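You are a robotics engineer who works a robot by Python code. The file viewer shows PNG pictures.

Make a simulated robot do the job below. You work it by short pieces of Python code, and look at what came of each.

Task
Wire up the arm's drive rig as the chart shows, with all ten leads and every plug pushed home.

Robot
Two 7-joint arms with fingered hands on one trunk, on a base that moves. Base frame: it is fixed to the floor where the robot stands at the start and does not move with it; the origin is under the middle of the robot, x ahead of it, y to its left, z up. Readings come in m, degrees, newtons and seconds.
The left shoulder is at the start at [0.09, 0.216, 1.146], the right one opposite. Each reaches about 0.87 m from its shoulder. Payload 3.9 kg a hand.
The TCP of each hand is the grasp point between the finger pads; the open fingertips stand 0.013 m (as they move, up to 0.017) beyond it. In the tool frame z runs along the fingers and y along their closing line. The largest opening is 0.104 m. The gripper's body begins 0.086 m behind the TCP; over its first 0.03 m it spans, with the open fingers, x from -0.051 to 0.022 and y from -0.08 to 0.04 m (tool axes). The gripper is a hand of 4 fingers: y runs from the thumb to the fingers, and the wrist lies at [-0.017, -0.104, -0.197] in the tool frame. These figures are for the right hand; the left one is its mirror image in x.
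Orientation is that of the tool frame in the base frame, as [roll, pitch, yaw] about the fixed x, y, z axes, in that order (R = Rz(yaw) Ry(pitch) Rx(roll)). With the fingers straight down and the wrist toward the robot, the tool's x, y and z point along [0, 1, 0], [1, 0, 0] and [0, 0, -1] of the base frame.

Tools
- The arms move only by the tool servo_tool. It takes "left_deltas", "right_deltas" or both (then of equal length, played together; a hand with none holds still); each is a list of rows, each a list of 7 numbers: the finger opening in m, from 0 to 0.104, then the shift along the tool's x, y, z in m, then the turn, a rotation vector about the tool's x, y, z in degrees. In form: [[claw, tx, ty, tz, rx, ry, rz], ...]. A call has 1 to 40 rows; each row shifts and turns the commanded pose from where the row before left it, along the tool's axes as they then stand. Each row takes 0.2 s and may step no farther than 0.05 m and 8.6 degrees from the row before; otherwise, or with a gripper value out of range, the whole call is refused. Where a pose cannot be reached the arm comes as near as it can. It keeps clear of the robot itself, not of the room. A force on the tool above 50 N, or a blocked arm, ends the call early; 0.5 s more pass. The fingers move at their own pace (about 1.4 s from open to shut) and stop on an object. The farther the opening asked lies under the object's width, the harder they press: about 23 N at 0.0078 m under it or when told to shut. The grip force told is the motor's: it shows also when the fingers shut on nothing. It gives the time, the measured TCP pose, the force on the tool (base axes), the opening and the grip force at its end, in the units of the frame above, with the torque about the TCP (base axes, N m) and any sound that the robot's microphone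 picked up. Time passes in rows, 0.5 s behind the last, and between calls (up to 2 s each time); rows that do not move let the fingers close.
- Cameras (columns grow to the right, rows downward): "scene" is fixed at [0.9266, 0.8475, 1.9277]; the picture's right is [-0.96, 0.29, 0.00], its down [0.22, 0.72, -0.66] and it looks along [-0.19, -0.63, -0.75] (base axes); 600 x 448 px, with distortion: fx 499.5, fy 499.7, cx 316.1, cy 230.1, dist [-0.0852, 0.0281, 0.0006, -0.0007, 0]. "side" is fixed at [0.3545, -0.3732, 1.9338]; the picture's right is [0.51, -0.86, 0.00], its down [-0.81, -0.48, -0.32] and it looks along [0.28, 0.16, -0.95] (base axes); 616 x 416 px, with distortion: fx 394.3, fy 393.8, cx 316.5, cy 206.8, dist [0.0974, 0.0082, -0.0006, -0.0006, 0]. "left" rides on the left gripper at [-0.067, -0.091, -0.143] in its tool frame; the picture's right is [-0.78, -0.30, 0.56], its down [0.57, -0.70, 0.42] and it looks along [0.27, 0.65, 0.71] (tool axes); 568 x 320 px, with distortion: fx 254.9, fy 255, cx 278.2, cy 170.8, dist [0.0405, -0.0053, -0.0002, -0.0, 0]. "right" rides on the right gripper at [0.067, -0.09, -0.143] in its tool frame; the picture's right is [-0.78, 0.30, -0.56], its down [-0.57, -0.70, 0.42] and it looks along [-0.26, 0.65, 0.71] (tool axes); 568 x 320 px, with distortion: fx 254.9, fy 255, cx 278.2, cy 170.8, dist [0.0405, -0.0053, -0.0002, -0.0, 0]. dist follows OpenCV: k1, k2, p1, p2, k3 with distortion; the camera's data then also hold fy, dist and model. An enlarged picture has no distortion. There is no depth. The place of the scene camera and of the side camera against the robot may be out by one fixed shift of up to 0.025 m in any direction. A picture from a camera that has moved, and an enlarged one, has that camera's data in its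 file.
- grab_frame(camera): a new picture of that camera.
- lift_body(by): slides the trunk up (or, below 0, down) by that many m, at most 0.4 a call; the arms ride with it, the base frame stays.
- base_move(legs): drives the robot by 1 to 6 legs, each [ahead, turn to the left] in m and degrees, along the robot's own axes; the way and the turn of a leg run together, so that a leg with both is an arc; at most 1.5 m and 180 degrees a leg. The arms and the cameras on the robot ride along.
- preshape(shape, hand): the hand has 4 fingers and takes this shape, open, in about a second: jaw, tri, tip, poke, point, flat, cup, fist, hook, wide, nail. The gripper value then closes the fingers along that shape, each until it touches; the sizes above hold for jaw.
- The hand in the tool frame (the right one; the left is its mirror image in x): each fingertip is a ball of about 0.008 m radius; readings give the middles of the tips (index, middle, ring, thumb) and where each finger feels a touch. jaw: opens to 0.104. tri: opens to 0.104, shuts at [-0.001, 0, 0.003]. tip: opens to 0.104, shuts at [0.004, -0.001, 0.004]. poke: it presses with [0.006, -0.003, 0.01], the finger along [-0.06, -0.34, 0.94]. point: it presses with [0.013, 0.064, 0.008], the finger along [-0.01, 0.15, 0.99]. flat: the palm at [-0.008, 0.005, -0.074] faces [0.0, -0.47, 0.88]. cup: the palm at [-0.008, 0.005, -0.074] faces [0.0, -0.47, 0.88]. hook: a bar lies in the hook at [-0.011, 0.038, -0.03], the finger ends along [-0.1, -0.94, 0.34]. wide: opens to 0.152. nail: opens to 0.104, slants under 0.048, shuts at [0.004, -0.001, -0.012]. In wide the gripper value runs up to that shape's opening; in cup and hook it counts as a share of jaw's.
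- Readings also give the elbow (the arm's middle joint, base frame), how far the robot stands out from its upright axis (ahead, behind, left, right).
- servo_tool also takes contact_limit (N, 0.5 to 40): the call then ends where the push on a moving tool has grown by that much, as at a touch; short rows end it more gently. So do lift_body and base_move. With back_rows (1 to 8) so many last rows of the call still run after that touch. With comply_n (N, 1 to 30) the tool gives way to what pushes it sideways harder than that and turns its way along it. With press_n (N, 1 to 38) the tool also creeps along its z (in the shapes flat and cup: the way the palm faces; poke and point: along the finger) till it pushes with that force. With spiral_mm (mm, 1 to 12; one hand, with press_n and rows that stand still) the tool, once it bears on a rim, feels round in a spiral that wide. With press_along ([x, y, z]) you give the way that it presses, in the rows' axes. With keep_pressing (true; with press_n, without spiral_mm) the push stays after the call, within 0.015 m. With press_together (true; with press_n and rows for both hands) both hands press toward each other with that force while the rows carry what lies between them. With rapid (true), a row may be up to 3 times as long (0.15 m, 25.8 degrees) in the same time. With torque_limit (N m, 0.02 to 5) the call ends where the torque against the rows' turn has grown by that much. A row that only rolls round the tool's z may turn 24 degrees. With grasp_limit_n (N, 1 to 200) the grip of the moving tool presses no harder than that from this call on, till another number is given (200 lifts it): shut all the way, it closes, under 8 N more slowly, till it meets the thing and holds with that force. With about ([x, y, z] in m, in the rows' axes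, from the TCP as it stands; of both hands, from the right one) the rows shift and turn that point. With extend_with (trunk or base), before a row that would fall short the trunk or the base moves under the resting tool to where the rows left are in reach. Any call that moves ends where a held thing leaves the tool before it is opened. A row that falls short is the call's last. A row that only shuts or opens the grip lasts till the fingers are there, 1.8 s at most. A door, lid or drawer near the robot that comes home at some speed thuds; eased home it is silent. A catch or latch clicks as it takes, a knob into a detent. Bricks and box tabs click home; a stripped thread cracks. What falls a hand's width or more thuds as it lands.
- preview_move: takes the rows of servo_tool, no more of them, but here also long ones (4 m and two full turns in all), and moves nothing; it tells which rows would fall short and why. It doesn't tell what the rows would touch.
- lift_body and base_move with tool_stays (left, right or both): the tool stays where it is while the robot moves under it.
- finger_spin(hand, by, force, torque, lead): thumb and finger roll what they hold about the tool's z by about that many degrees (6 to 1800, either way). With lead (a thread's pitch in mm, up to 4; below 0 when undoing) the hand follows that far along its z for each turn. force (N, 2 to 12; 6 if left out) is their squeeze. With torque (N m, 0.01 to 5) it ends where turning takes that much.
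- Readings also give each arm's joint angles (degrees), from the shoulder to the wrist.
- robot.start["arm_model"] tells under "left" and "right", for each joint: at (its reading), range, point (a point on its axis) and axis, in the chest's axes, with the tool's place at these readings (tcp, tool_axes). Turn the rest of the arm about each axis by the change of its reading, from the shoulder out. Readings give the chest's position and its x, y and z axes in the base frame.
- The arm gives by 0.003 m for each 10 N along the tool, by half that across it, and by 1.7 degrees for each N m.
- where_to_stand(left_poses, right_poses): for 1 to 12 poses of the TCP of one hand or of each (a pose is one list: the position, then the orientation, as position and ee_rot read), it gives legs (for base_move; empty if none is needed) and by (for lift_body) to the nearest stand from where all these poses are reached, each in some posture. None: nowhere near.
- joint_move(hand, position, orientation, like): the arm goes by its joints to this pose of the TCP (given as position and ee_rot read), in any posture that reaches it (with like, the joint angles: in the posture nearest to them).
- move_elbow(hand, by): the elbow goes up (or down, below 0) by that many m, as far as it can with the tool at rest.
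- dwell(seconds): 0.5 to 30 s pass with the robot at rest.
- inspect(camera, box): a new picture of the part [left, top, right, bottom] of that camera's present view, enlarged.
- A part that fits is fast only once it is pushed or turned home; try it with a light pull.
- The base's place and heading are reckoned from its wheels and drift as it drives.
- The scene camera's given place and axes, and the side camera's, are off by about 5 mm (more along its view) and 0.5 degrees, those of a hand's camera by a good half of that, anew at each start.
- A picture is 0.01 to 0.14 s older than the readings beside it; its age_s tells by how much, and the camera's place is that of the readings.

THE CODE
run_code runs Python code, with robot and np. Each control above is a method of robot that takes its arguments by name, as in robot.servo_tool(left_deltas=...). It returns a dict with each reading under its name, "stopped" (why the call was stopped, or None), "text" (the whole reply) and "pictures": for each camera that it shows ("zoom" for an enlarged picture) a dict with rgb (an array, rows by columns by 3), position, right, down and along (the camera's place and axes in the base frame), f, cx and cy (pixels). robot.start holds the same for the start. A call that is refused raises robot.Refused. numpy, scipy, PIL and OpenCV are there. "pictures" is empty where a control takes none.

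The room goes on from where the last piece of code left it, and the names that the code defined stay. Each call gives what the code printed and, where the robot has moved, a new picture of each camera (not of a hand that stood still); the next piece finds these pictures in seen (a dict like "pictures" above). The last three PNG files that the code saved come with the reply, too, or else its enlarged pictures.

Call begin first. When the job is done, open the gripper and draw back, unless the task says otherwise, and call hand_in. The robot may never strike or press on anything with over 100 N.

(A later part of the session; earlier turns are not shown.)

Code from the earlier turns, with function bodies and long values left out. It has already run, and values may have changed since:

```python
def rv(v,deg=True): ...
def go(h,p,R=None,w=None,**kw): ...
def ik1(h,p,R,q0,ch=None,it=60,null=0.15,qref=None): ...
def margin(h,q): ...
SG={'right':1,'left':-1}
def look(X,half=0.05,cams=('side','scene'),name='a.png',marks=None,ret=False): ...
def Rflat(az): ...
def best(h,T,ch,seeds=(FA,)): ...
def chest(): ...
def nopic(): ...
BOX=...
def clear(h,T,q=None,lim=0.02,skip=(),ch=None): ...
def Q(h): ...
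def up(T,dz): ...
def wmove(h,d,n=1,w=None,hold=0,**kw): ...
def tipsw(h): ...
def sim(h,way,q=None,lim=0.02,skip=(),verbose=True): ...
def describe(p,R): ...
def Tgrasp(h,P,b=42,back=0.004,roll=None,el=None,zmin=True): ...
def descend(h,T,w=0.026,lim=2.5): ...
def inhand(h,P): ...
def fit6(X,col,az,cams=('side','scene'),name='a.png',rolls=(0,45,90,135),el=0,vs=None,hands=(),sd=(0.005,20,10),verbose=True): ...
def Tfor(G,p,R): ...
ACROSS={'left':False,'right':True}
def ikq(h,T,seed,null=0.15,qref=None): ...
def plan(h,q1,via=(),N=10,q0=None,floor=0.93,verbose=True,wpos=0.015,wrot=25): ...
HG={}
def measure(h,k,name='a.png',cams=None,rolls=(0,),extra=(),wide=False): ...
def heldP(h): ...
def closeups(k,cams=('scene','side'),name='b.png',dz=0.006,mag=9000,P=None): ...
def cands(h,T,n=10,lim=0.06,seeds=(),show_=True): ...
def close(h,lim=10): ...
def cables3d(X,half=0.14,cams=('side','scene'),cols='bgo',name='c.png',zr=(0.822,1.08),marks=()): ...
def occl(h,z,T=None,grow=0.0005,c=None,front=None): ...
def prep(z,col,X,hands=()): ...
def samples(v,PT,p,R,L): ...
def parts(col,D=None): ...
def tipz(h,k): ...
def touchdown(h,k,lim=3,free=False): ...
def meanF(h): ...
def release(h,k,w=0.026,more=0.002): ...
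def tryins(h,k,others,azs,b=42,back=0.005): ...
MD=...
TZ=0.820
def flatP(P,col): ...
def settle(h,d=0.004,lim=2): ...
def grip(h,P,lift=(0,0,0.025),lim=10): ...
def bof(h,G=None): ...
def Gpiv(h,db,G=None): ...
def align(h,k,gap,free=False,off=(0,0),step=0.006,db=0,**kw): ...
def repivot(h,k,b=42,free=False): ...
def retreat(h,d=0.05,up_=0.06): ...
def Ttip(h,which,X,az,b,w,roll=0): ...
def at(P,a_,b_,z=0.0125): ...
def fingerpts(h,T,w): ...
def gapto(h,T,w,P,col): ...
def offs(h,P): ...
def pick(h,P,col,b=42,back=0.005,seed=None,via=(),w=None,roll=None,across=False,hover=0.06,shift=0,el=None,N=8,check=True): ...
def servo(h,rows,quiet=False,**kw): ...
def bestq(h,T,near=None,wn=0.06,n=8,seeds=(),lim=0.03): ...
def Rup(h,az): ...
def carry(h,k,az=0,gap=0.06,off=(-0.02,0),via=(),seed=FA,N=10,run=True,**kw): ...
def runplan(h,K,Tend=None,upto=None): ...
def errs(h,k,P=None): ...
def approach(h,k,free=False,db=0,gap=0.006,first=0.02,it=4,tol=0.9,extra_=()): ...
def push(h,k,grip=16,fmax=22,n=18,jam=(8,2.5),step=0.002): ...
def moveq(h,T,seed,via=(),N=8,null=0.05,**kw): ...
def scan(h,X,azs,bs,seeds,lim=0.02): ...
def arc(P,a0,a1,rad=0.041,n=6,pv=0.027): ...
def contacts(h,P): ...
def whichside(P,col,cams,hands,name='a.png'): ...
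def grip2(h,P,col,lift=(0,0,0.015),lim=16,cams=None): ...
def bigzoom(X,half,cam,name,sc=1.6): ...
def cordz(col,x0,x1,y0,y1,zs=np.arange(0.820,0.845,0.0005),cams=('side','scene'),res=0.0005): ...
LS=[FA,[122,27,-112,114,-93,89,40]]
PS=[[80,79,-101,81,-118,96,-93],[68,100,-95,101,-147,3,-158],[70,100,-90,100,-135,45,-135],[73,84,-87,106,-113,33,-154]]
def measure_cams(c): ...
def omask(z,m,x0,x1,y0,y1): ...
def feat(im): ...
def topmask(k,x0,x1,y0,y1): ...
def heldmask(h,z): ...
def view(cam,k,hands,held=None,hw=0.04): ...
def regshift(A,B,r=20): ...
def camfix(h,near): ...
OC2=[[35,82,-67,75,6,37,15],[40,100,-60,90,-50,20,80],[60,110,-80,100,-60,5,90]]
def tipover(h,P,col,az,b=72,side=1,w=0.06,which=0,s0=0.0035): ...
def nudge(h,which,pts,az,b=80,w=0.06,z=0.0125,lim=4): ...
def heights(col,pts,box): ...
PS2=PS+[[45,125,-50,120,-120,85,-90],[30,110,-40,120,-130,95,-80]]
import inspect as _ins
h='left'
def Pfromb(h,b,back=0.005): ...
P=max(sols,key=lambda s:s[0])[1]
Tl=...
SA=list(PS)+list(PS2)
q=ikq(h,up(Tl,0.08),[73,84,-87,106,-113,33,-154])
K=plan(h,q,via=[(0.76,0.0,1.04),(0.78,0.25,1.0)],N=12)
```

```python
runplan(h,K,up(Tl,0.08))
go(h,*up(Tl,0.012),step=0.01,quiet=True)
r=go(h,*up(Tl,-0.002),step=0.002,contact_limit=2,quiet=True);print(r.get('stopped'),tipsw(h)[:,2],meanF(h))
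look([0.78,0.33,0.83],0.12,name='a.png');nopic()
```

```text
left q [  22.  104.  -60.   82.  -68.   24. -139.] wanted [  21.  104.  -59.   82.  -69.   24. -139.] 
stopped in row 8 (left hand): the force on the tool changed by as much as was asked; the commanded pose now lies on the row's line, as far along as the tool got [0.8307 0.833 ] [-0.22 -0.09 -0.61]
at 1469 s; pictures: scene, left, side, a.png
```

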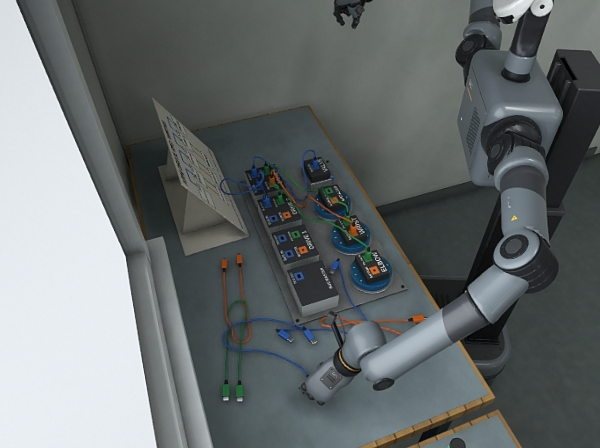

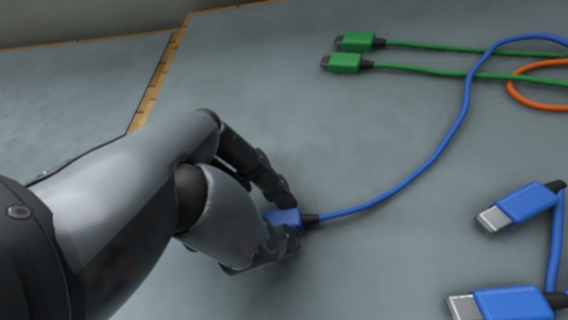

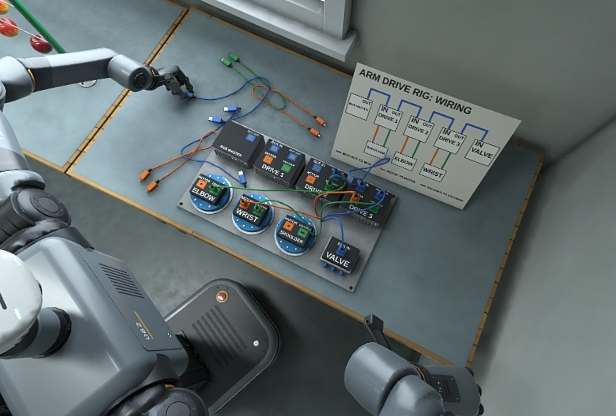

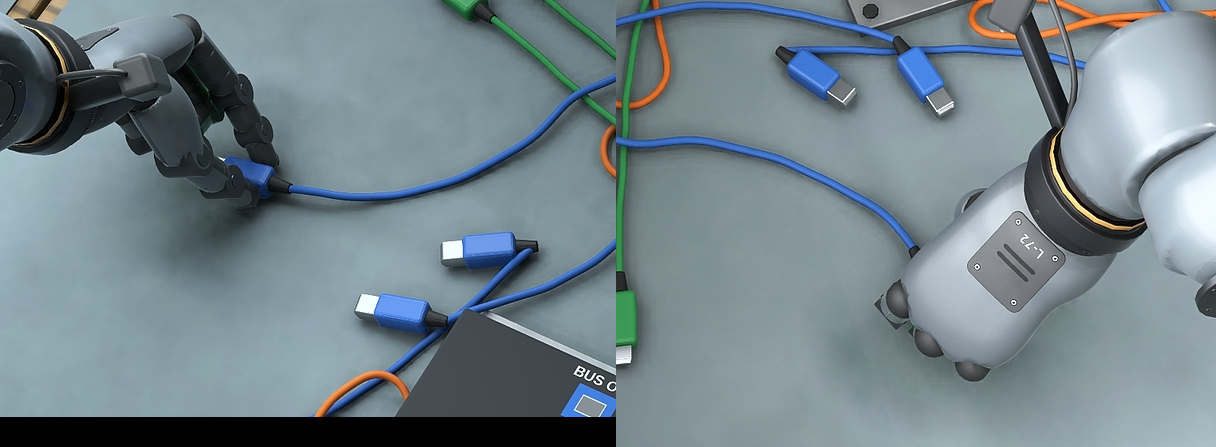

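```python
P=heldP(h)
servo(h,[[0.026,0,0,0,0,0,0]]*2,quiet=True,grasp_limit_n=10);wmove(h,[0,0,0.06],n=6)
Pa=fit6(np.r_[P[0][:2],TZ+0.007],'b',105,cams=('side','scene','left'),hands=(h,),rolls=(0,90))
whichside(Pa,'b',('side','left'),(h,));nopic()
```

```text
b p=[0.7808 0.3706 0.8264] az=123.5 el=4.0 roll=15.2 ['side', 'scene', 'left'] [52.1  3.5 15.1] coarse 1294 alts [(71, 15), (64, -78)]
side [(0, np.float64(58.2), array([0.7802, 0.3707, 0.827 ]), np.float64(120.9)), (90, np.float64(55.4), array([0.7797, 0.3699, 0.8281]), np.float64(120.9))]
left [(0, np.float64(26.7), array([0.7816, 0.37  , 0.8271]), np.float64(120.6)), (90, np.float64(24.1), array([0.782 , 0.3702, 0.8281]), np.float64(119.2))]
at 1472 s; pictures: scene, left, side, a.png
```

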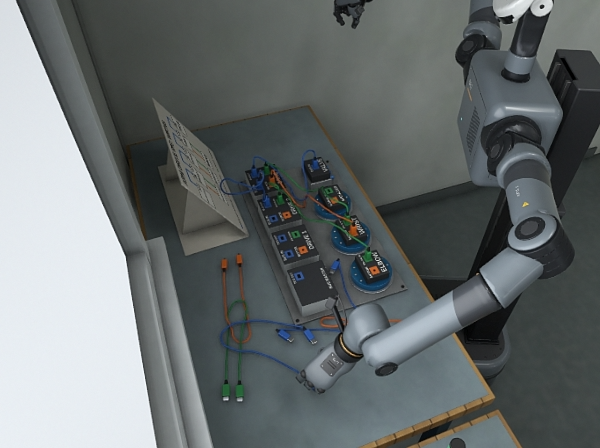

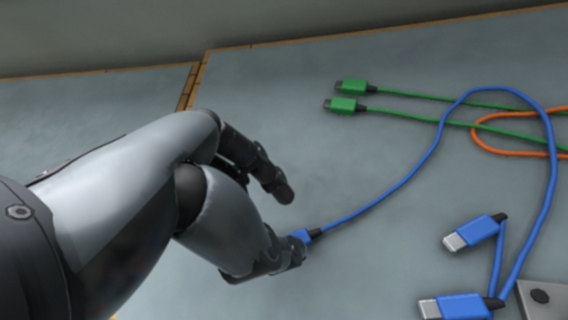

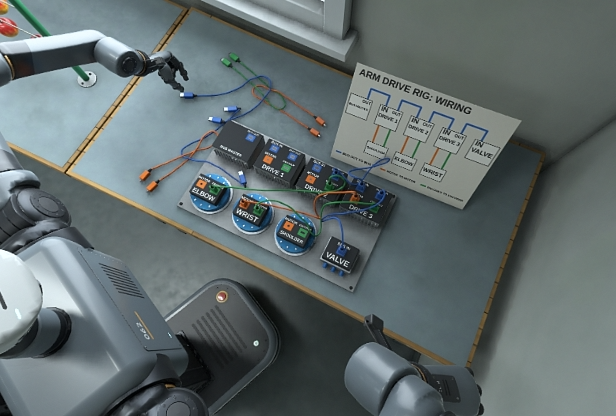

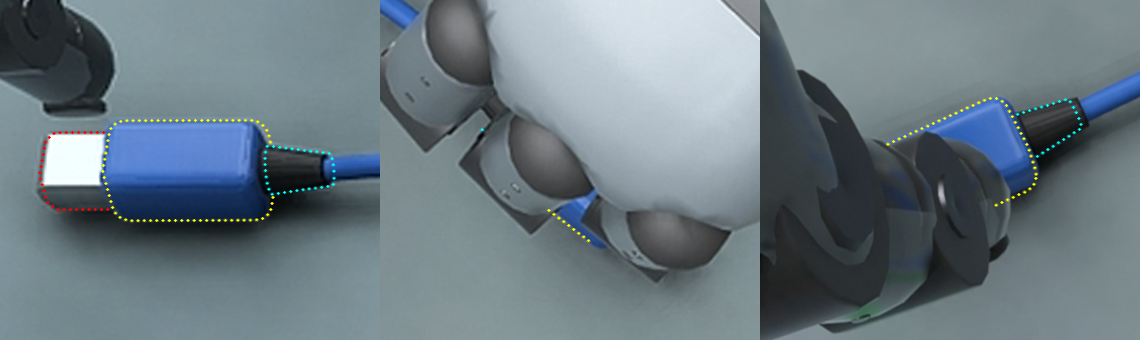

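```python
Pa=(np.array([0.7810,0.3703,TZ+0.007]),Rflat(121))
T=Tgrasp(h,Pa,b=44,back=0.004,roll=-2*SG[h])
for s in SA:
    q,e=ik1(h,*T,s,None,45);print(round(e,4),round(margin(h,q)),q.round())
print(clear(h,T,None,0.02))
```

```text
0.0 33 [  71.   58. -111.   54. -123.   82. -103.]
0.0 31 [  68.   59. -105.   55. -127.   84. -104.]
0.0 33 [  70.   58. -110.   54. -124.   82. -103.]
0.0 33 [  70.   58. -109.   54. -124.   82. -103.]
0.0 33 [  71.   58. -111.   54. -123.   82. -103.]
0.0 31 [  68.   59. -105.   55. -127.   84. -104.]
0.0 33 [  70.   58. -110.   54. -124.   82. -103.]
0.0 33 [  70.   58. -109.   54. -124.   82. -103.]
0.0 32 [  69.   58. -107.   55. -126.   83. -104.]
0.0 32 [  69.   59. -106.   55. -126.   83. -104.]
[]
at 1472 s; pictures: none, as the robot has not moved
```

```python
pick(h,Pa,'b',b=44,back=0.004,seed=[70,58,-110,54,-124,82,-103],hover=0.06,N=8)
look(Pa[0],0.035,cams=('left','scene','side'),name='b.png');nopic()
```

```text
plan cost 2.4 dev mm 2 zdev 5 margin 28 step 11.0 other 0.476 {}
left q [  78.   65. -112.   64. -123.   86. -104.] wanted [  78.   66. -111.   64. -123.   87. -105.] 
at [-0.3 -1.5 -0.5] tips z [0.83   0.8312]
tips z [0.8289 0.8301]
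plug centre from pinch: ahead 3.7 left 1.3 up -3.4
at 1486 s; pictures: scene, left, side, b.png
```

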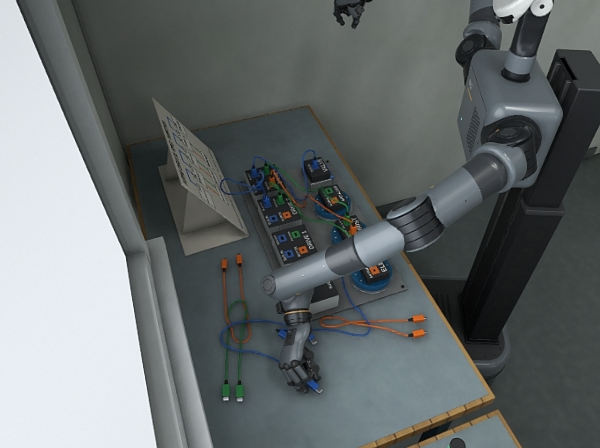

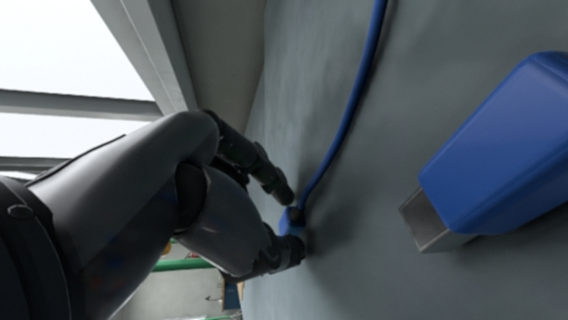

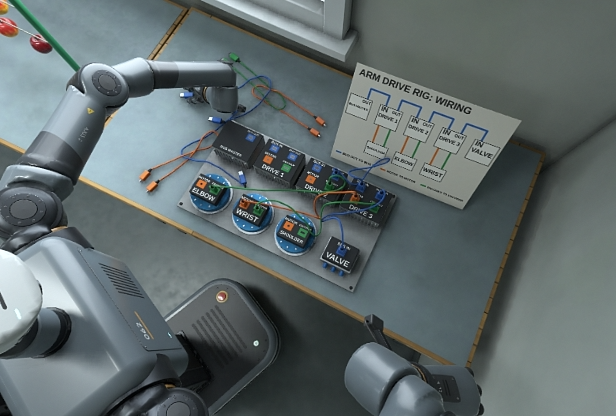

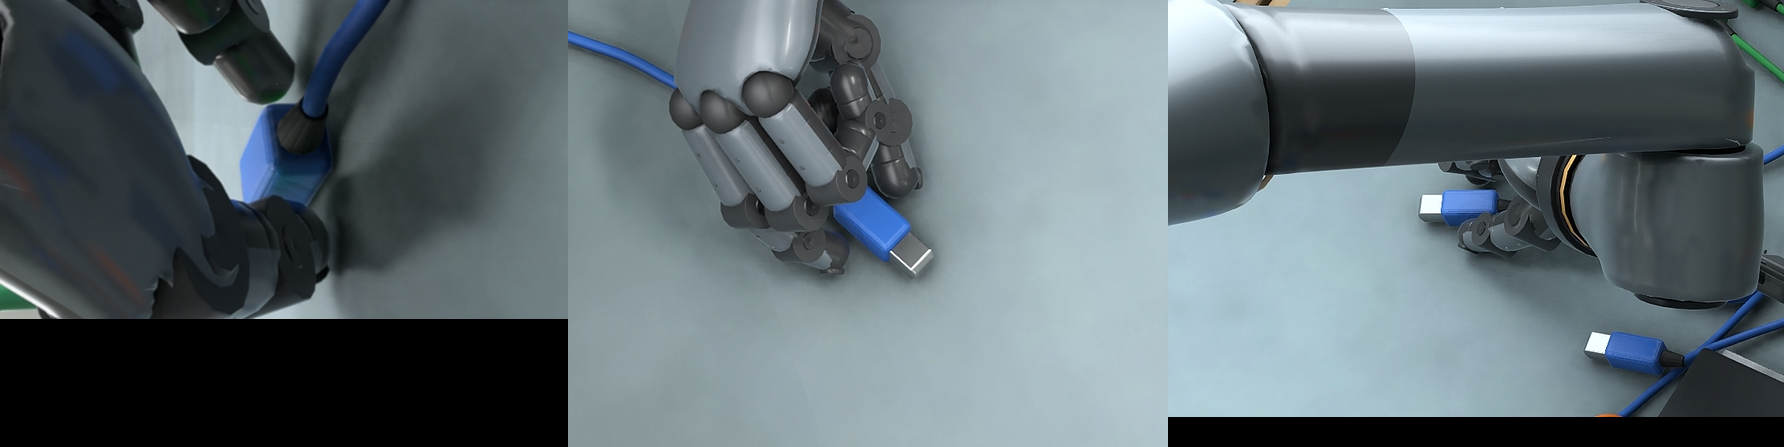

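```python
ok=grip2(h,Pa,'b',cams=('left','scene','side'))
if ok:
    wmove(h,[0,0,0.08],n=6)
    carry(h,'D1_out',az=0,seed=[95,30,-114,72,-100,90,25],via=[(0.79,0.25,1.0),(0.76,0.05,1.02)],run=False)
nopic()
```

```text
tips z [0.8294 0.8278] [-0.26 -0.66  2.4 ] plug centre from pinch: ahead 3.7 left 1.3 up -2.5
left p=[0.7826, 0.3706, 0.8354] F=[1.6, 0.2, 2.5] w=0.0141 g=11.9 q=[71, 58, -112, 54, -122, 82, -103] | left_touch: [[-0.0079, 0.0101, 0.0063], -, -, [-0.0008, -0.0071, 0.0013]]
contact span 15.7 (array([-0.0067,  0.0068,  0.0043]), array([-0.0024, -0.0082,  0.0027]))
b p=[0.7811 0.3715 0.8409] az=122.4 el=-0.4 roll=4.9 ['left', 'scene', 'side'] [19.3 17.8 27.9] alts [(65, 5)]
contacts [array([-3.8, -8.3,  3.3]), array([-3.2,  8.1,  3.6])] b 44
ins q [  92.   25. -114.   66. -100.   92.   26.] margin 23
plan cost 2.1 dev mm 5 zdev 2 margin 12 step 14.0 other 0.311 {}
at 1495 s; pictures: scene, left, side, a.png
```

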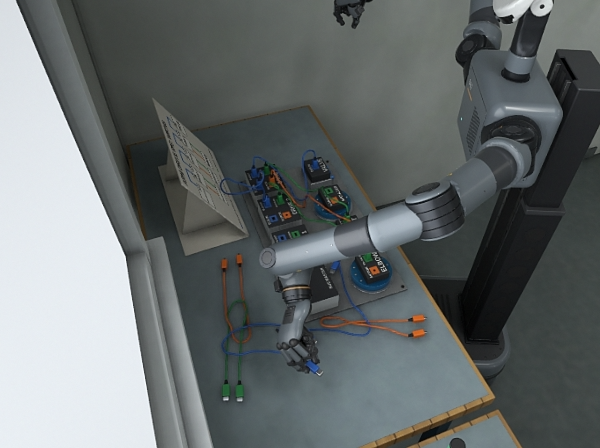

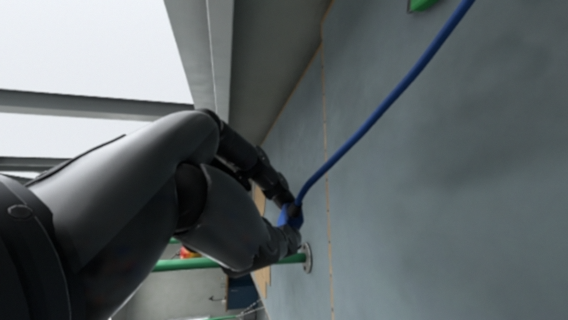

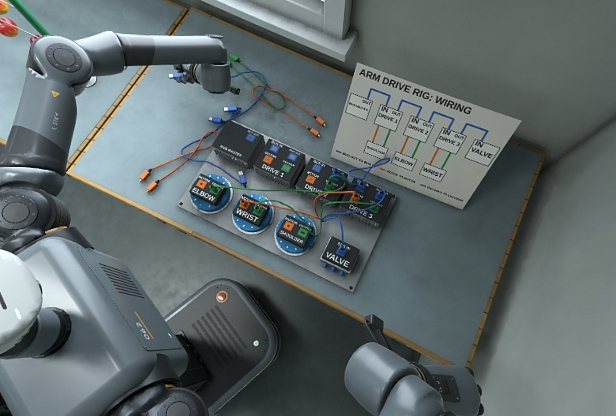

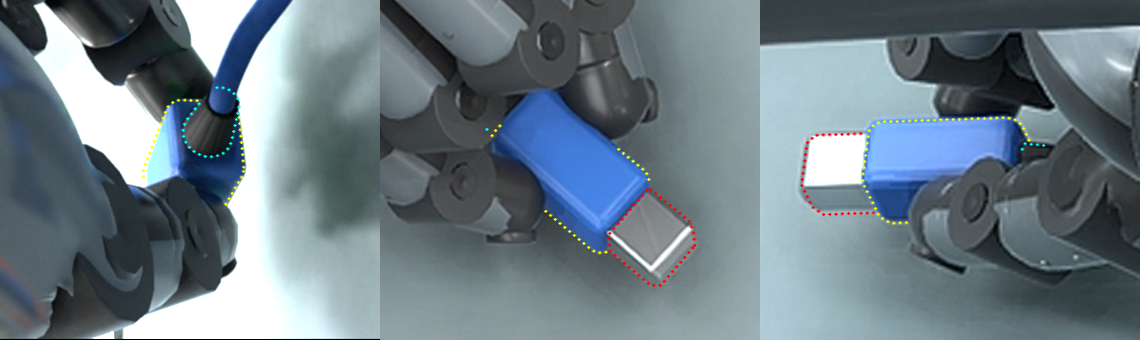

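```python
runplan(h,carry.K,carry.T)
measure_cams(('left','scene'))
measure(h,'D1_out',wide=True);nopic()
```

```text
left q [ 100.   32. -112.   77.  -97.   97.   28.] wanted [ 101.   31. -113.   77.  -96.   96.   27.] 
D1_out: tip dx -24.2 dy 3.1 dz 58.5 | lean x -4.8 y 1.8 twist -2.6 | b 49 ['left', 'scene'] [17.9 31.5] g 6.8
at 1505 s; pictures: scene, left, side, a.png
```

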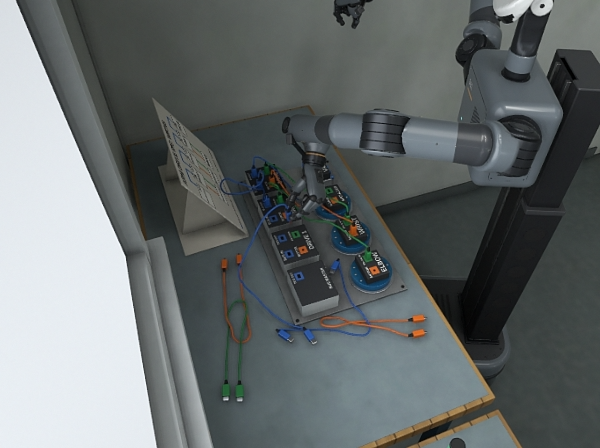

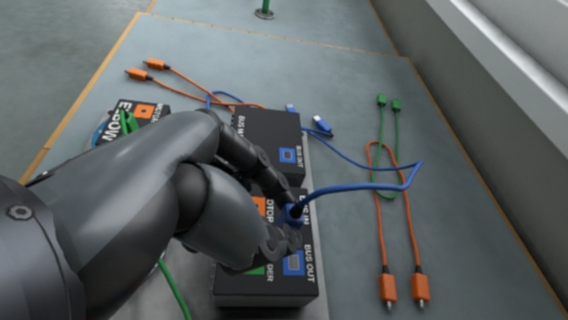

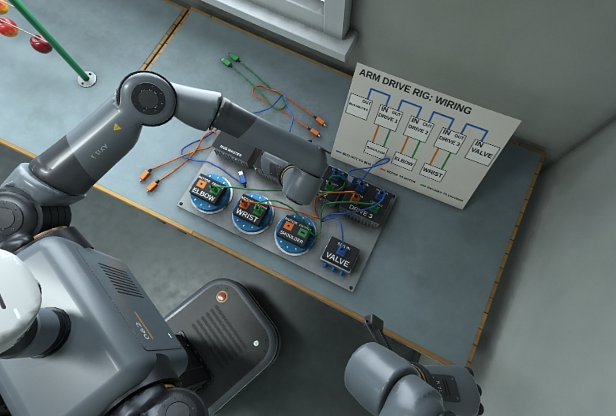

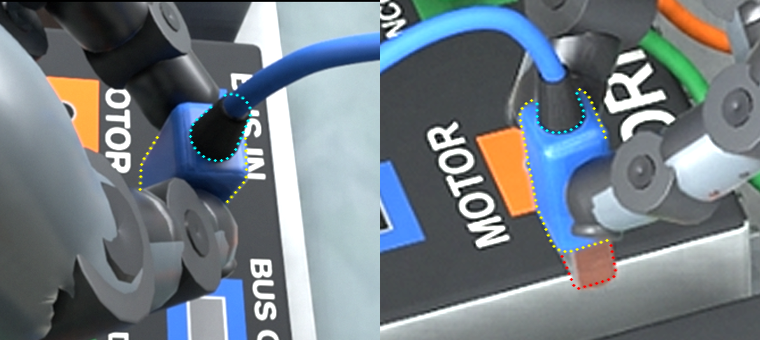

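```python
k='D1_out'
ok=approach(h,k,db=3,tol=0.8);print(ok)
if ok:touchdown(h,k)
nopic()
```

```text
D1_out: tip dx 0.1 dy 2.0 dz 20.4 | lean x -2.8 y 1.1 twist 2.9 | b 48 ['left', 'scene'] [24.2 31. ] g 7.5
D1_out: tip dx 0.8 dy -4.2 dz 6.3 | lean x -1.9 y -5.7 twist 1.6 | b 47 ['left', 'scene'] [23.8 28.1] g 6.7
D1_out: tip dx 0.7 dy -0.3 dz 5.5 | lean x -2.5 y -5.0 twist 0.8 | b 48 ['left', 'scene'] [25.7 26. ] g 6.6
True
touch: tip z -2.7 [0.7, -0.1, 1.9] stopped
at 1512 s; pictures: scene, left, side, a.png
```

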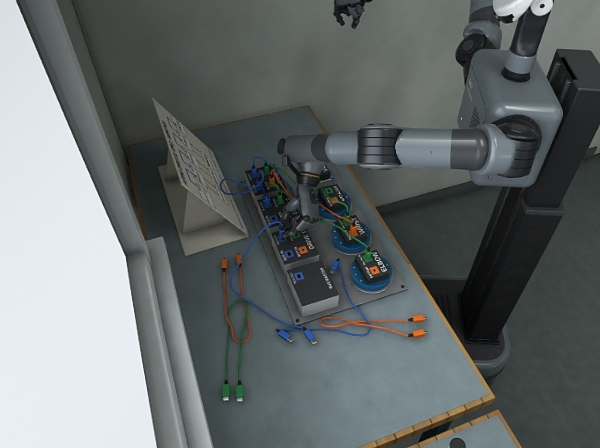

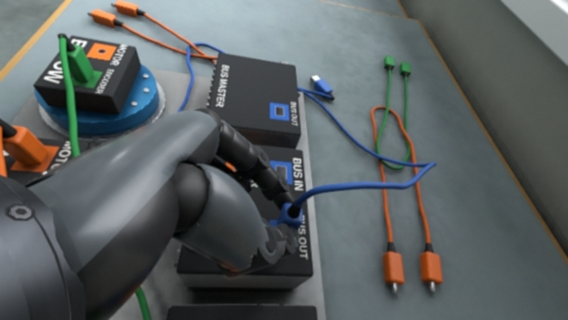

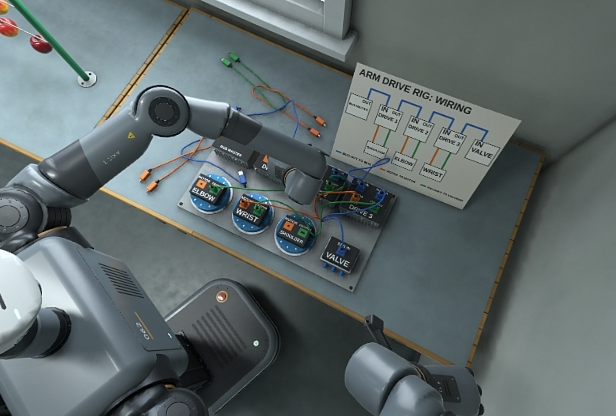

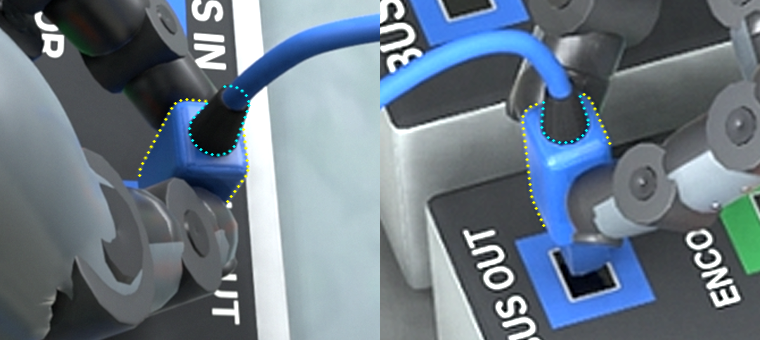

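```python
if push(h,k,jam=(7,2.0)):
    release(h,k,w=0.025,more=0.001);retreat(h,0.04,0.09)
closeups(k,('scene','left'));nopic()
```

```text
left p=[0.7401, -0.0421, 0.8982] F=[-0.3, -0.8, 11.0] w=0.0123 g=15.8 q=[92, 27, -114, 68, -101, 89, 29] | left_touch: [[-0.0072, 0.0082, 0.0037], -, -, [-0.0018, -0.0075, 0.0037]] | heard: snap
push 3.6mm/3.3N 6.7mm/3.0N 6.6mm/5.8N 7.4mm/8.0N 7.9mm/9.0N 8.7mm/11.4N 9.2mm/13.9N 12.8mm/10.8N heard: snap F [-0.62 -0.62 10.77] g 15.8 
home F [-0.01 -1.44 12.25] depth 13.0
at 1532 s; pictures: scene, left, side, b.png
```

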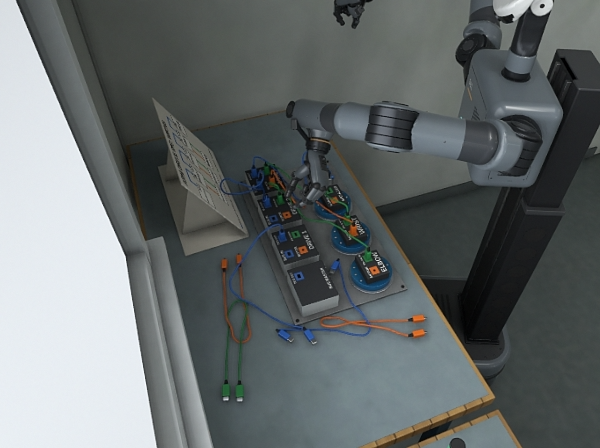

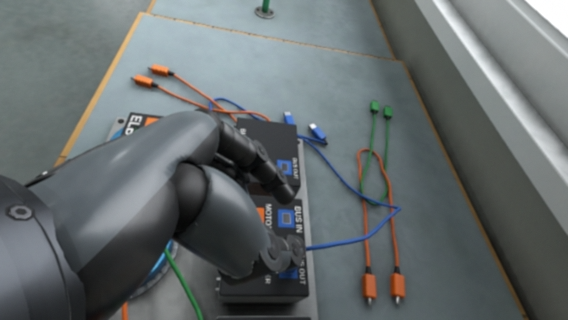

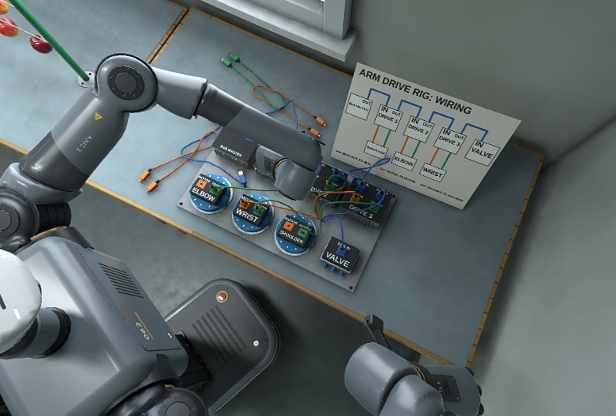

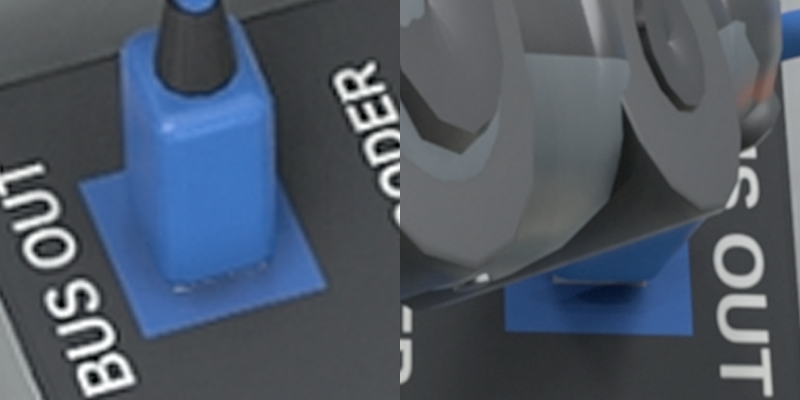

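```python
Pb=fit6([0.748,0.255,TZ+0.007],'b',110,cams=('side','scene','left'),hands=(h,),rolls=(0,90))
whichside(Pb,'b',('side','scene'),(h,))
for b in (44,50,56,62,70):
    T=Tgrasp(h,flatP(Pb,'b'),b=b,back=0.005,roll=-2*SG[h]);m,q=best(h,T,chest(),SA[:2]);print(b,round(m),q.round(),clear(h,T,q,0.02))
look([0.78,0.2,0.83],0.1,name='b.png');nopic()
```

```text
b p=[0.7516 0.2421 0.8285] az=106.0 el=-3.0 roll=0.4 ['side', 'scene', 'left'] [-3.8 46.3  8.4] coarse 1177 alts [(51, 0), (41, 79)]
side [(0, np.float64(-2.1), array([0.7497, 0.2481, 0.8271]), np.float64(93.9)), (90, np.float64(-2.2), array([0.7487, 0.2464, 0.8281]), np.float64(94.9))]
scene [(0, np.float64(44.5), array([0.7514, 0.2413, 0.8271]), np.float64(105.5)), (90, np.float64(30.3), array([0.751 , 0.242 , 0.8281]), np.float64(106.6))]
44 28 [  80.   51. -118.   73. -125.   87.  -93.] [('plate', 'tIP', 12), ('drives', 'cam', -26)]
50 31 [  79.   56. -114.   77. -126.   84.  -91.] [('plate', 'tIP', 14), ('drives', 'tb', -12)]
56 34 [  77.   62. -110.   81. -128.   81.  -89.] [('plate', 'tIP', 16), ('drives', 'tMCP', -7)]
62 34 [  75.   67. -105.   85. -130.   78.  -88.] [('plate', 'tIP', 18), ('drives', 'tMCP', -3)]
70 32 [  70.   73.  -98.   89. -132.   73.  -86.] [('drives', 'tMCP', 4)]
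at 1532 s; pictures: a.png, b.png
```

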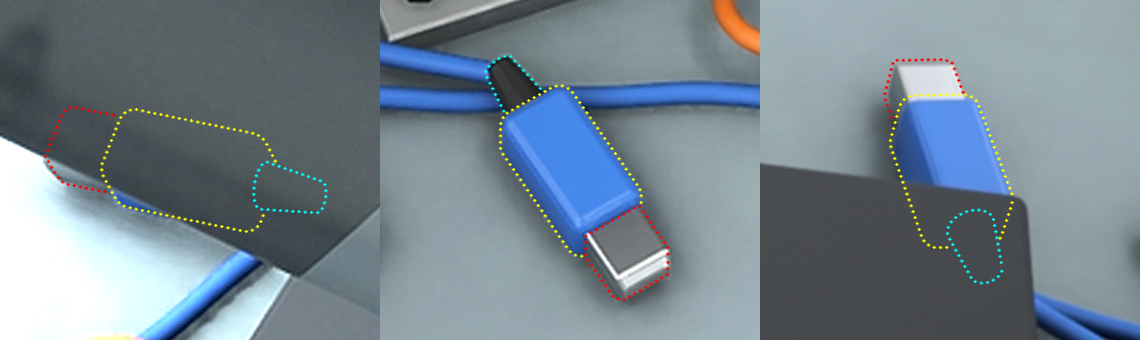

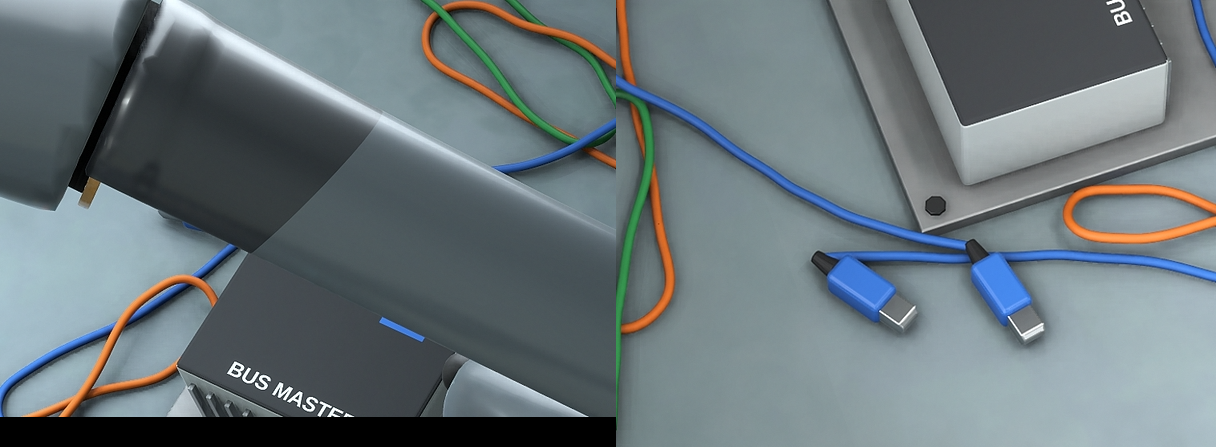

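```python
def place(h,X,az,col,w=None,lift=0.06,via_z=0.03):
    """set the held plug flat at X (xy), nose at az"""
    P=heldP(h);Rf=Rflat(az)
    if ACROSS[h]:
        c=[Rf@rv([a,0,0]) for a in(90,-90)];zz=MD[col][1]/2
    else:
        c=[Rf,Rf@rv([180,0,0])];zz=MD[col][2]/2
    Ts=[Tfor(HG[h],np.r_[X[:2],TZ+zz],r_) for r_ in c];Tl=min(Ts,key=lambda T:T[1][2,2])
    q,m,e,wr=sim(h,[up(Tl,via_z),Tl],lim=0.015)
    if e>0.003:return None
    go(h,*up(Tl,via_z),step=0.012,astep=5,quiet=True);go(h,*up(Tl,0.010),step=0.008,quiet=True)
    r=go(h,*up(Tl,-0.003),step=0.002,contact_limit=2,quiet=True);P=heldP(h);print('placed',describe(*P),bool(r.get('stopped')))
    servo(h,[[w or MD[col][1]+0.009,0,0,0,0,0,0]]*2,quiet=True,grasp_limit_n=10);wmove(h,[0,0,lift],n=max(2,int(lift/0.01)));return P
Pb=(np.array([0.7515,0.2417,TZ+0.007]),Rflat(106))
T=Tgrasp(h,Pb,b=88,back=0.0,roll=-2*SG[h]);m,q=best(h,up(T,0.08),chest(),SA[:3]);print(m,q.round(),clear(h,T,q,0.02))
pick(h,Pb,'b',b=88,back=0.0,seed=q,hover=0.08,via=[(0.74,0.15,1.03)],N=10)
look(Pb[0],0.035,cams=('left','scene','side'),name='b.png');nopic()
```

```text
39.24615425863507 [  59.   94.  -78.  103. -125.   63.  -91.] []
plan cost 4.2 dev mm 16 zdev 3 margin 16 step 14.0 other 0.287 {}
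left q [  56.   94.  -75.  103. -125.   63.  -91.] wanted [  56.   94.  -74.  103. -125.   63.  -91.] 
at [-0.8 -0.3 -0.5] tips z [0.8314 0.8322]
tips z [0.8305 0.8318]
plug centre from pinch: ahead 0.1 left 0.6 up -4.1
at 1548 s; pictures: scene, left, side, b.png
```

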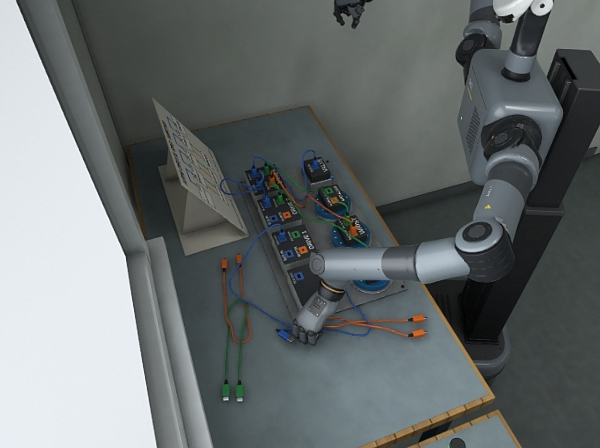

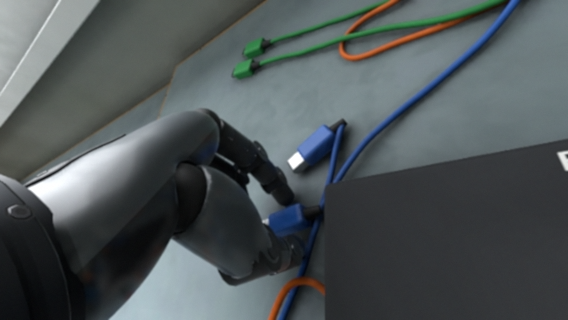

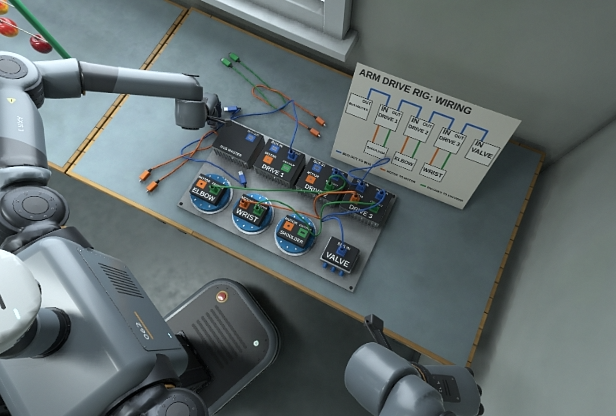

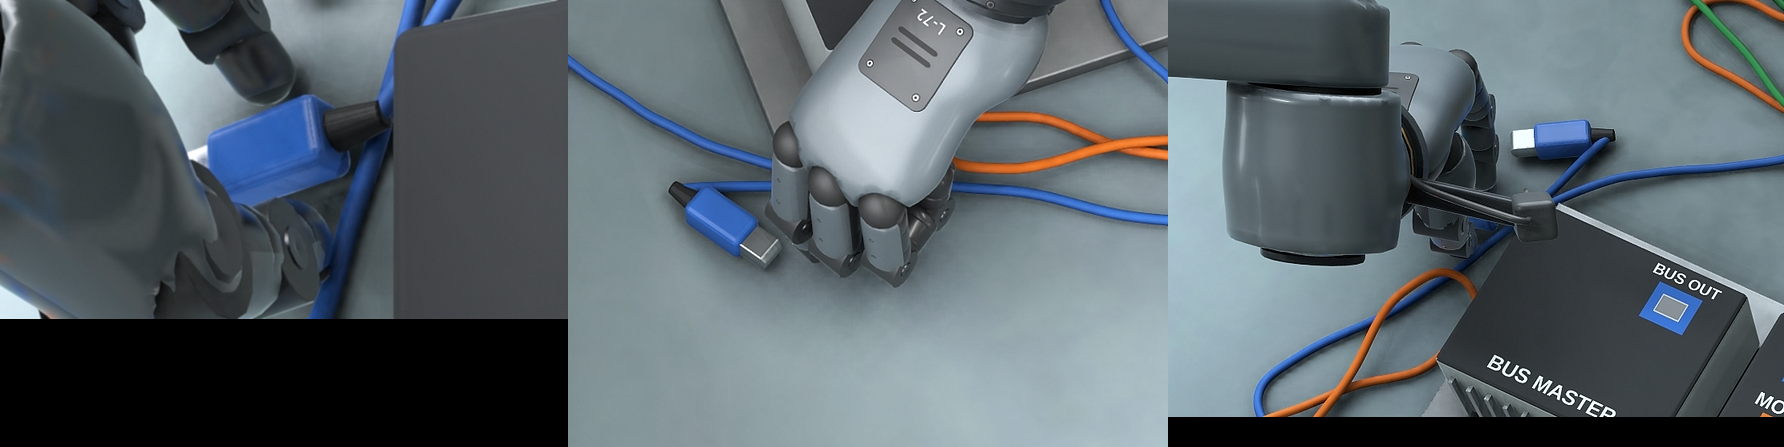

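```python
for X,az in (((0.81,0.31),118),((0.80,0.32),115),((0.82,0.30),115)):
    T=Tgrasp(h,(np.r_[X,TZ+0.007],Rflat(az)),b=44,back=0.005,roll=2);m,q=best(h,T,chest(),SA[:2]);print(X,az,round(m),clear(h,T,q,0.025))
ok=grip2(h,Pb,'b',cams=('left','scene'))
if ok:
    wmove(h,[0,0,0.03],n=3)
    P=place(h,[0.81,0.31],116,'b',via_z=0.04)
    Pb=fit6(np.r_[P[0][:2],TZ+0.007],'b',116,cams=('side','scene','left'),hands=(h,),rolls=(0,90))
nopic()
```

```text
(0.81, 0.31) 118 33 [('table', 'iPIP', 24), ('drives', 'wr', 24)]
(0.8, 0.32) 115 34 [('table', 'iPIP', 24), ('drives', 'wr', 16)]
(0.82, 0.3) 115 34 [('table', 'iPIP', 24)]
left p=[0.7503, 0.2477, 0.8348] F=[0.1, 0.7, 0.7] w=0.0187 g=0.1 q=[51, 85, -77, 96, -134, 59, -85] | left_touch: [[-0.0132, 0.0173, 0.0132], -, -, -] | stopped in row 4 (left hand): the held thing left the tool; the commanded pose is now the measured one
tips z [0.83   0.8311] [-0.15  0.57  2.18] plug centre from pinch: ahead 0.2 left 0.7 up -4.0
left p=[0.75, 0.2481, 0.8342] F=[1.3, 0.3, 1.1] w=0.0129 g=12.2 q=[51, 85, -77, 96, -134, 59, -84] | left_touch: [[-0.007, 0.0093, 0.0056], -, -, [-0.0001, -0.0058, 0.0024]]
contact span 16.4 (array([-0.0057,  0.008 ,  0.0041]), array([ 0.0004, -0.0072,  0.0031]))
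b p=[0.752  0.2456 0.8419] az=103.3 el=-0.8 roll=2.8 ['left', 'scene'] [29.  -0.6] alts [(28, 3)]
contacts [array([-3.6, -7.3,  2.3]), array([-3. ,  8.2,  2.5])] b 87
sim margin 34 err 0.0 q [  52   80  -77   79 -130   59  -85] {}
placed p=[0.8106 0.3102 0.826 ] az=116.1 el=-0.0 roll=-0.0 True
b p=[0.8136 0.3084 0.8278] az=104.3 el=-0.0 roll=1.3 ['side', 'scene', 'left'] [43.9 30.5 44.2] coarse 2226 alts [(119, 1), (102, -75)]
at 1565 s; pictures: scene, left, side, a.png
```

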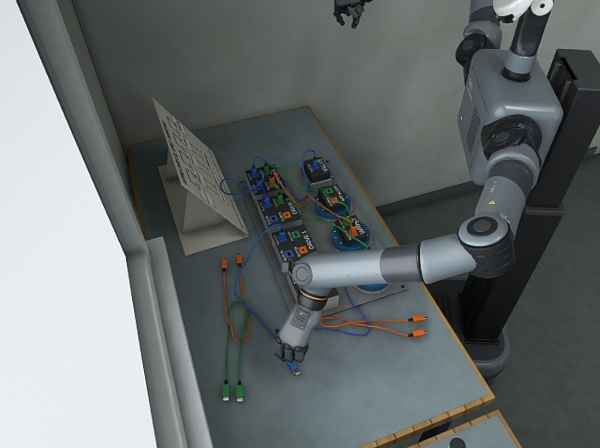

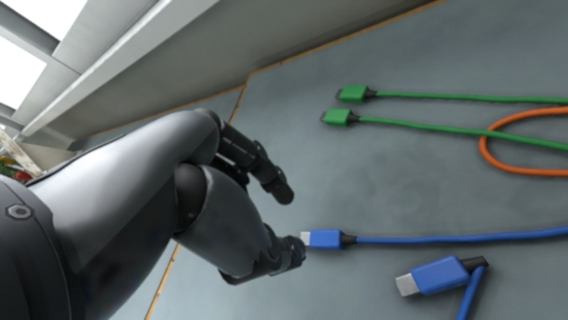

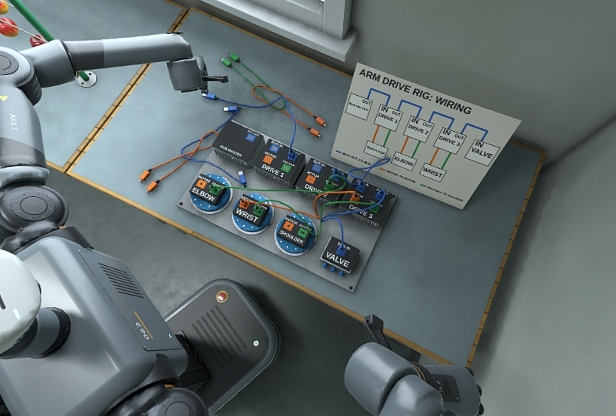

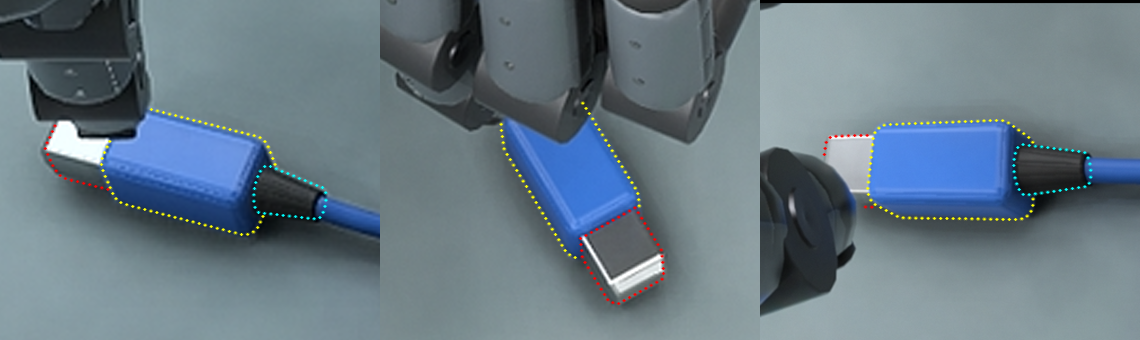

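```python
Pb=flatP(Pb,'b')
for b in (44,46,48,52):
    T=Tgrasp(h,Pb,b=b,back=0.005,roll=2);m,q=best(h,T,chest(),SA[:2]);print(b,round(m),q.round(),clear(h,T,q,0.025))
print(BOX['drives'])
```

```text
44 33 [  75.   54. -114.   61. -129.   77. -103.] [('table', 'iPIP', 24), ('drives', 'cam', 3)]
46 34 [  75.   56. -113.   62. -129.   76. -103.] [('drives', 'cam', 3)]
48 34 [  75.   58. -112.   64. -130.   75. -102.] [('drives', 'cam', 4)]
52 34 [  74.   61. -109.   66. -130.   73. -101.] [('drives', 'cam', 9)]
(array([ 0.7221, -0.0857,  0.85  ]), array([[ 0.9975, -0.0712,  0.    ],
       [ 0.0712,  0.9975,  0.    ],
       [ 0.    ,  0.    ,  1.    ]]), array([0.053 , 0.272 , 0.0305]))
at 1565 s; pictures: none, as the robot has not moved
```

```python
Pg=(Pb[0],Rflat(111))
T=Tgrasp(h,Pg,b=45,back=0.004,roll=2);print(clear(h,T,None,0.025))
pick(h,Pg,'b',b=45,back=0.004,w=0.027,hover=0.05)
look(Pb[0],0.035,cams=('left','scene','side'),name='b.png');nopic()
```

```text
[('table', 'iPIP', 25), ('drives', 'cam', 25)]
sim margin 26 err 0.0 q [  65   55  -95   56 -138   84 -108] {}
at [-0.9 -0.2  0.5] tips z [0.8296 0.8304]
tips z [0.8299 0.8299]
plug centre from pinch: ahead 3.8 left 0.8 up -3.3
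at 1573 s; pictures: scene, left, side, b.png
```

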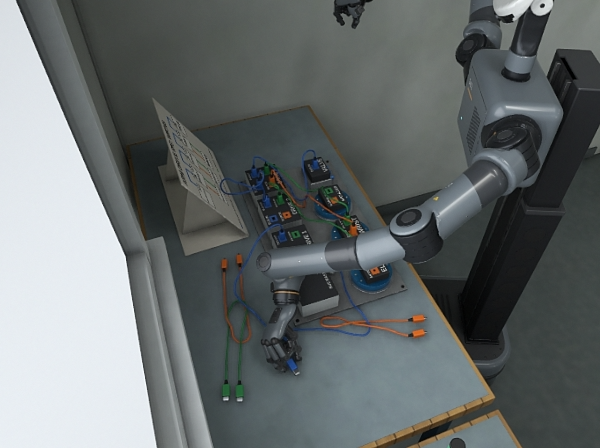

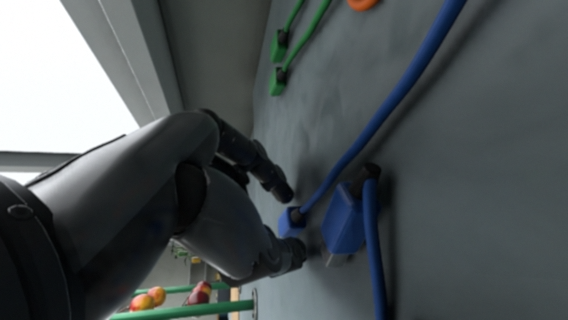

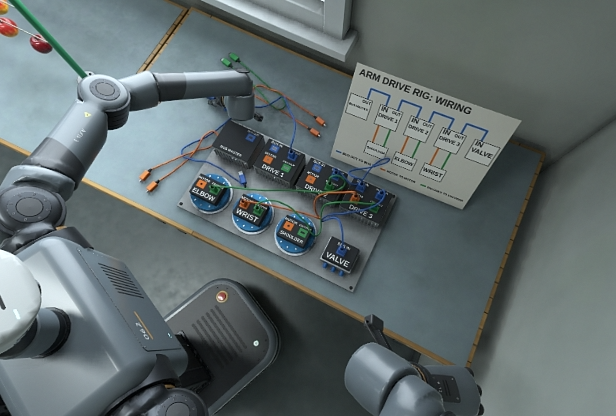

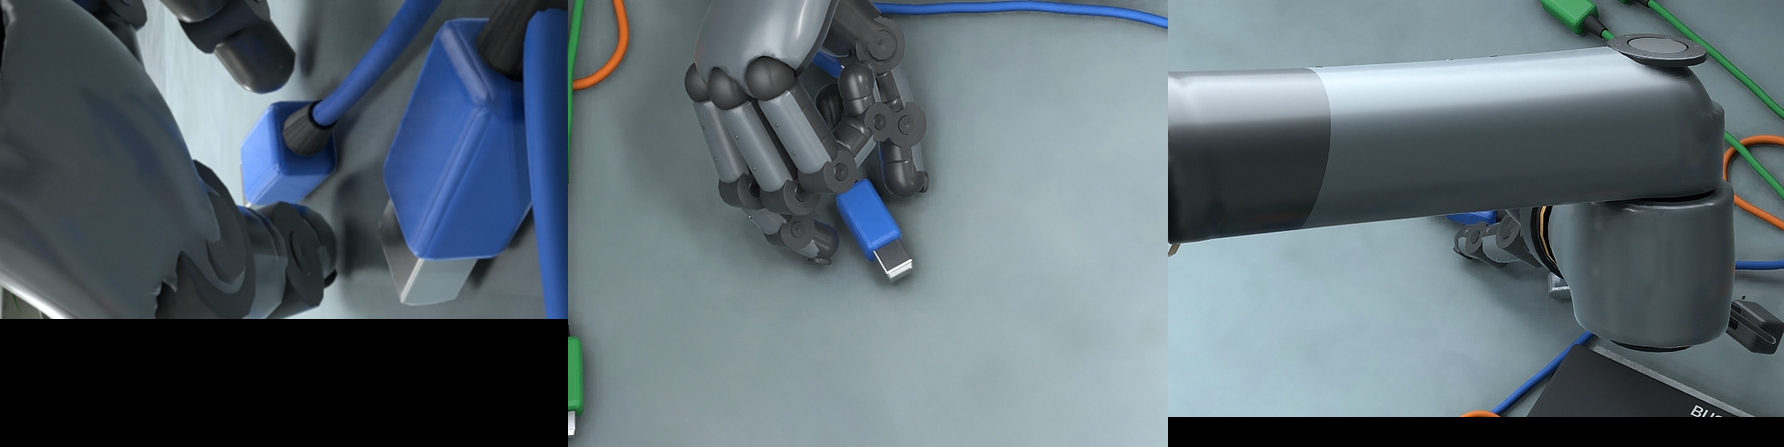

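```python
ok=grip2(h,Pg,'b',cams=('left','scene'))
k='D2_in'
if ok:
    wmove(h,[0,0,0.10],n=7)
    carry(h,k,az=0,seed=[93,14,-111,50,-98,93,18],gap=0.07,via=[(0.80,0.18,1.04),(0.75,0.0,1.07),(0.735,-0.11,1.04)],run=False)
nopic()
```

```text
tips z [0.8289 0.8312] [-0.22  0.28  2.14] plug centre from pinch: ahead 2.5 left 1.7 up -3.2
left p=[0.8142, 0.3099, 0.8349] F=[0.4, -0.3, 1.9] w=0.0149 g=5.9 q=[61, 55, -85, 56, -144, 86, -111] | left_touch: [[-0.0078, 0.0108, 0.0062], -, -, [-0.002, -0.0069, 0.0016]]
contact span 17.2 (array([-0.0056,  0.0089,  0.004 ]), array([-0.0022, -0.0079,  0.0021]))
b p=[0.8163 0.3093 0.8424] az=102.9 el=-0.3 roll=7.0 ['left', 'scene'] [14.7 27.2] alts [(41, 7)]
contacts [array([-2.1, -7.9,  2.9]), array([-4.3,  7.9,  2.7])] b 45
ins q [  91.   16. -108.   52. -100.   89.   27.] margin 26
plan cost 3.3 dev mm 6 zdev 3 margin 10 step 16.0 other 0.253 {}
at 1582 s; pictures: scene, left, side, a.png
```

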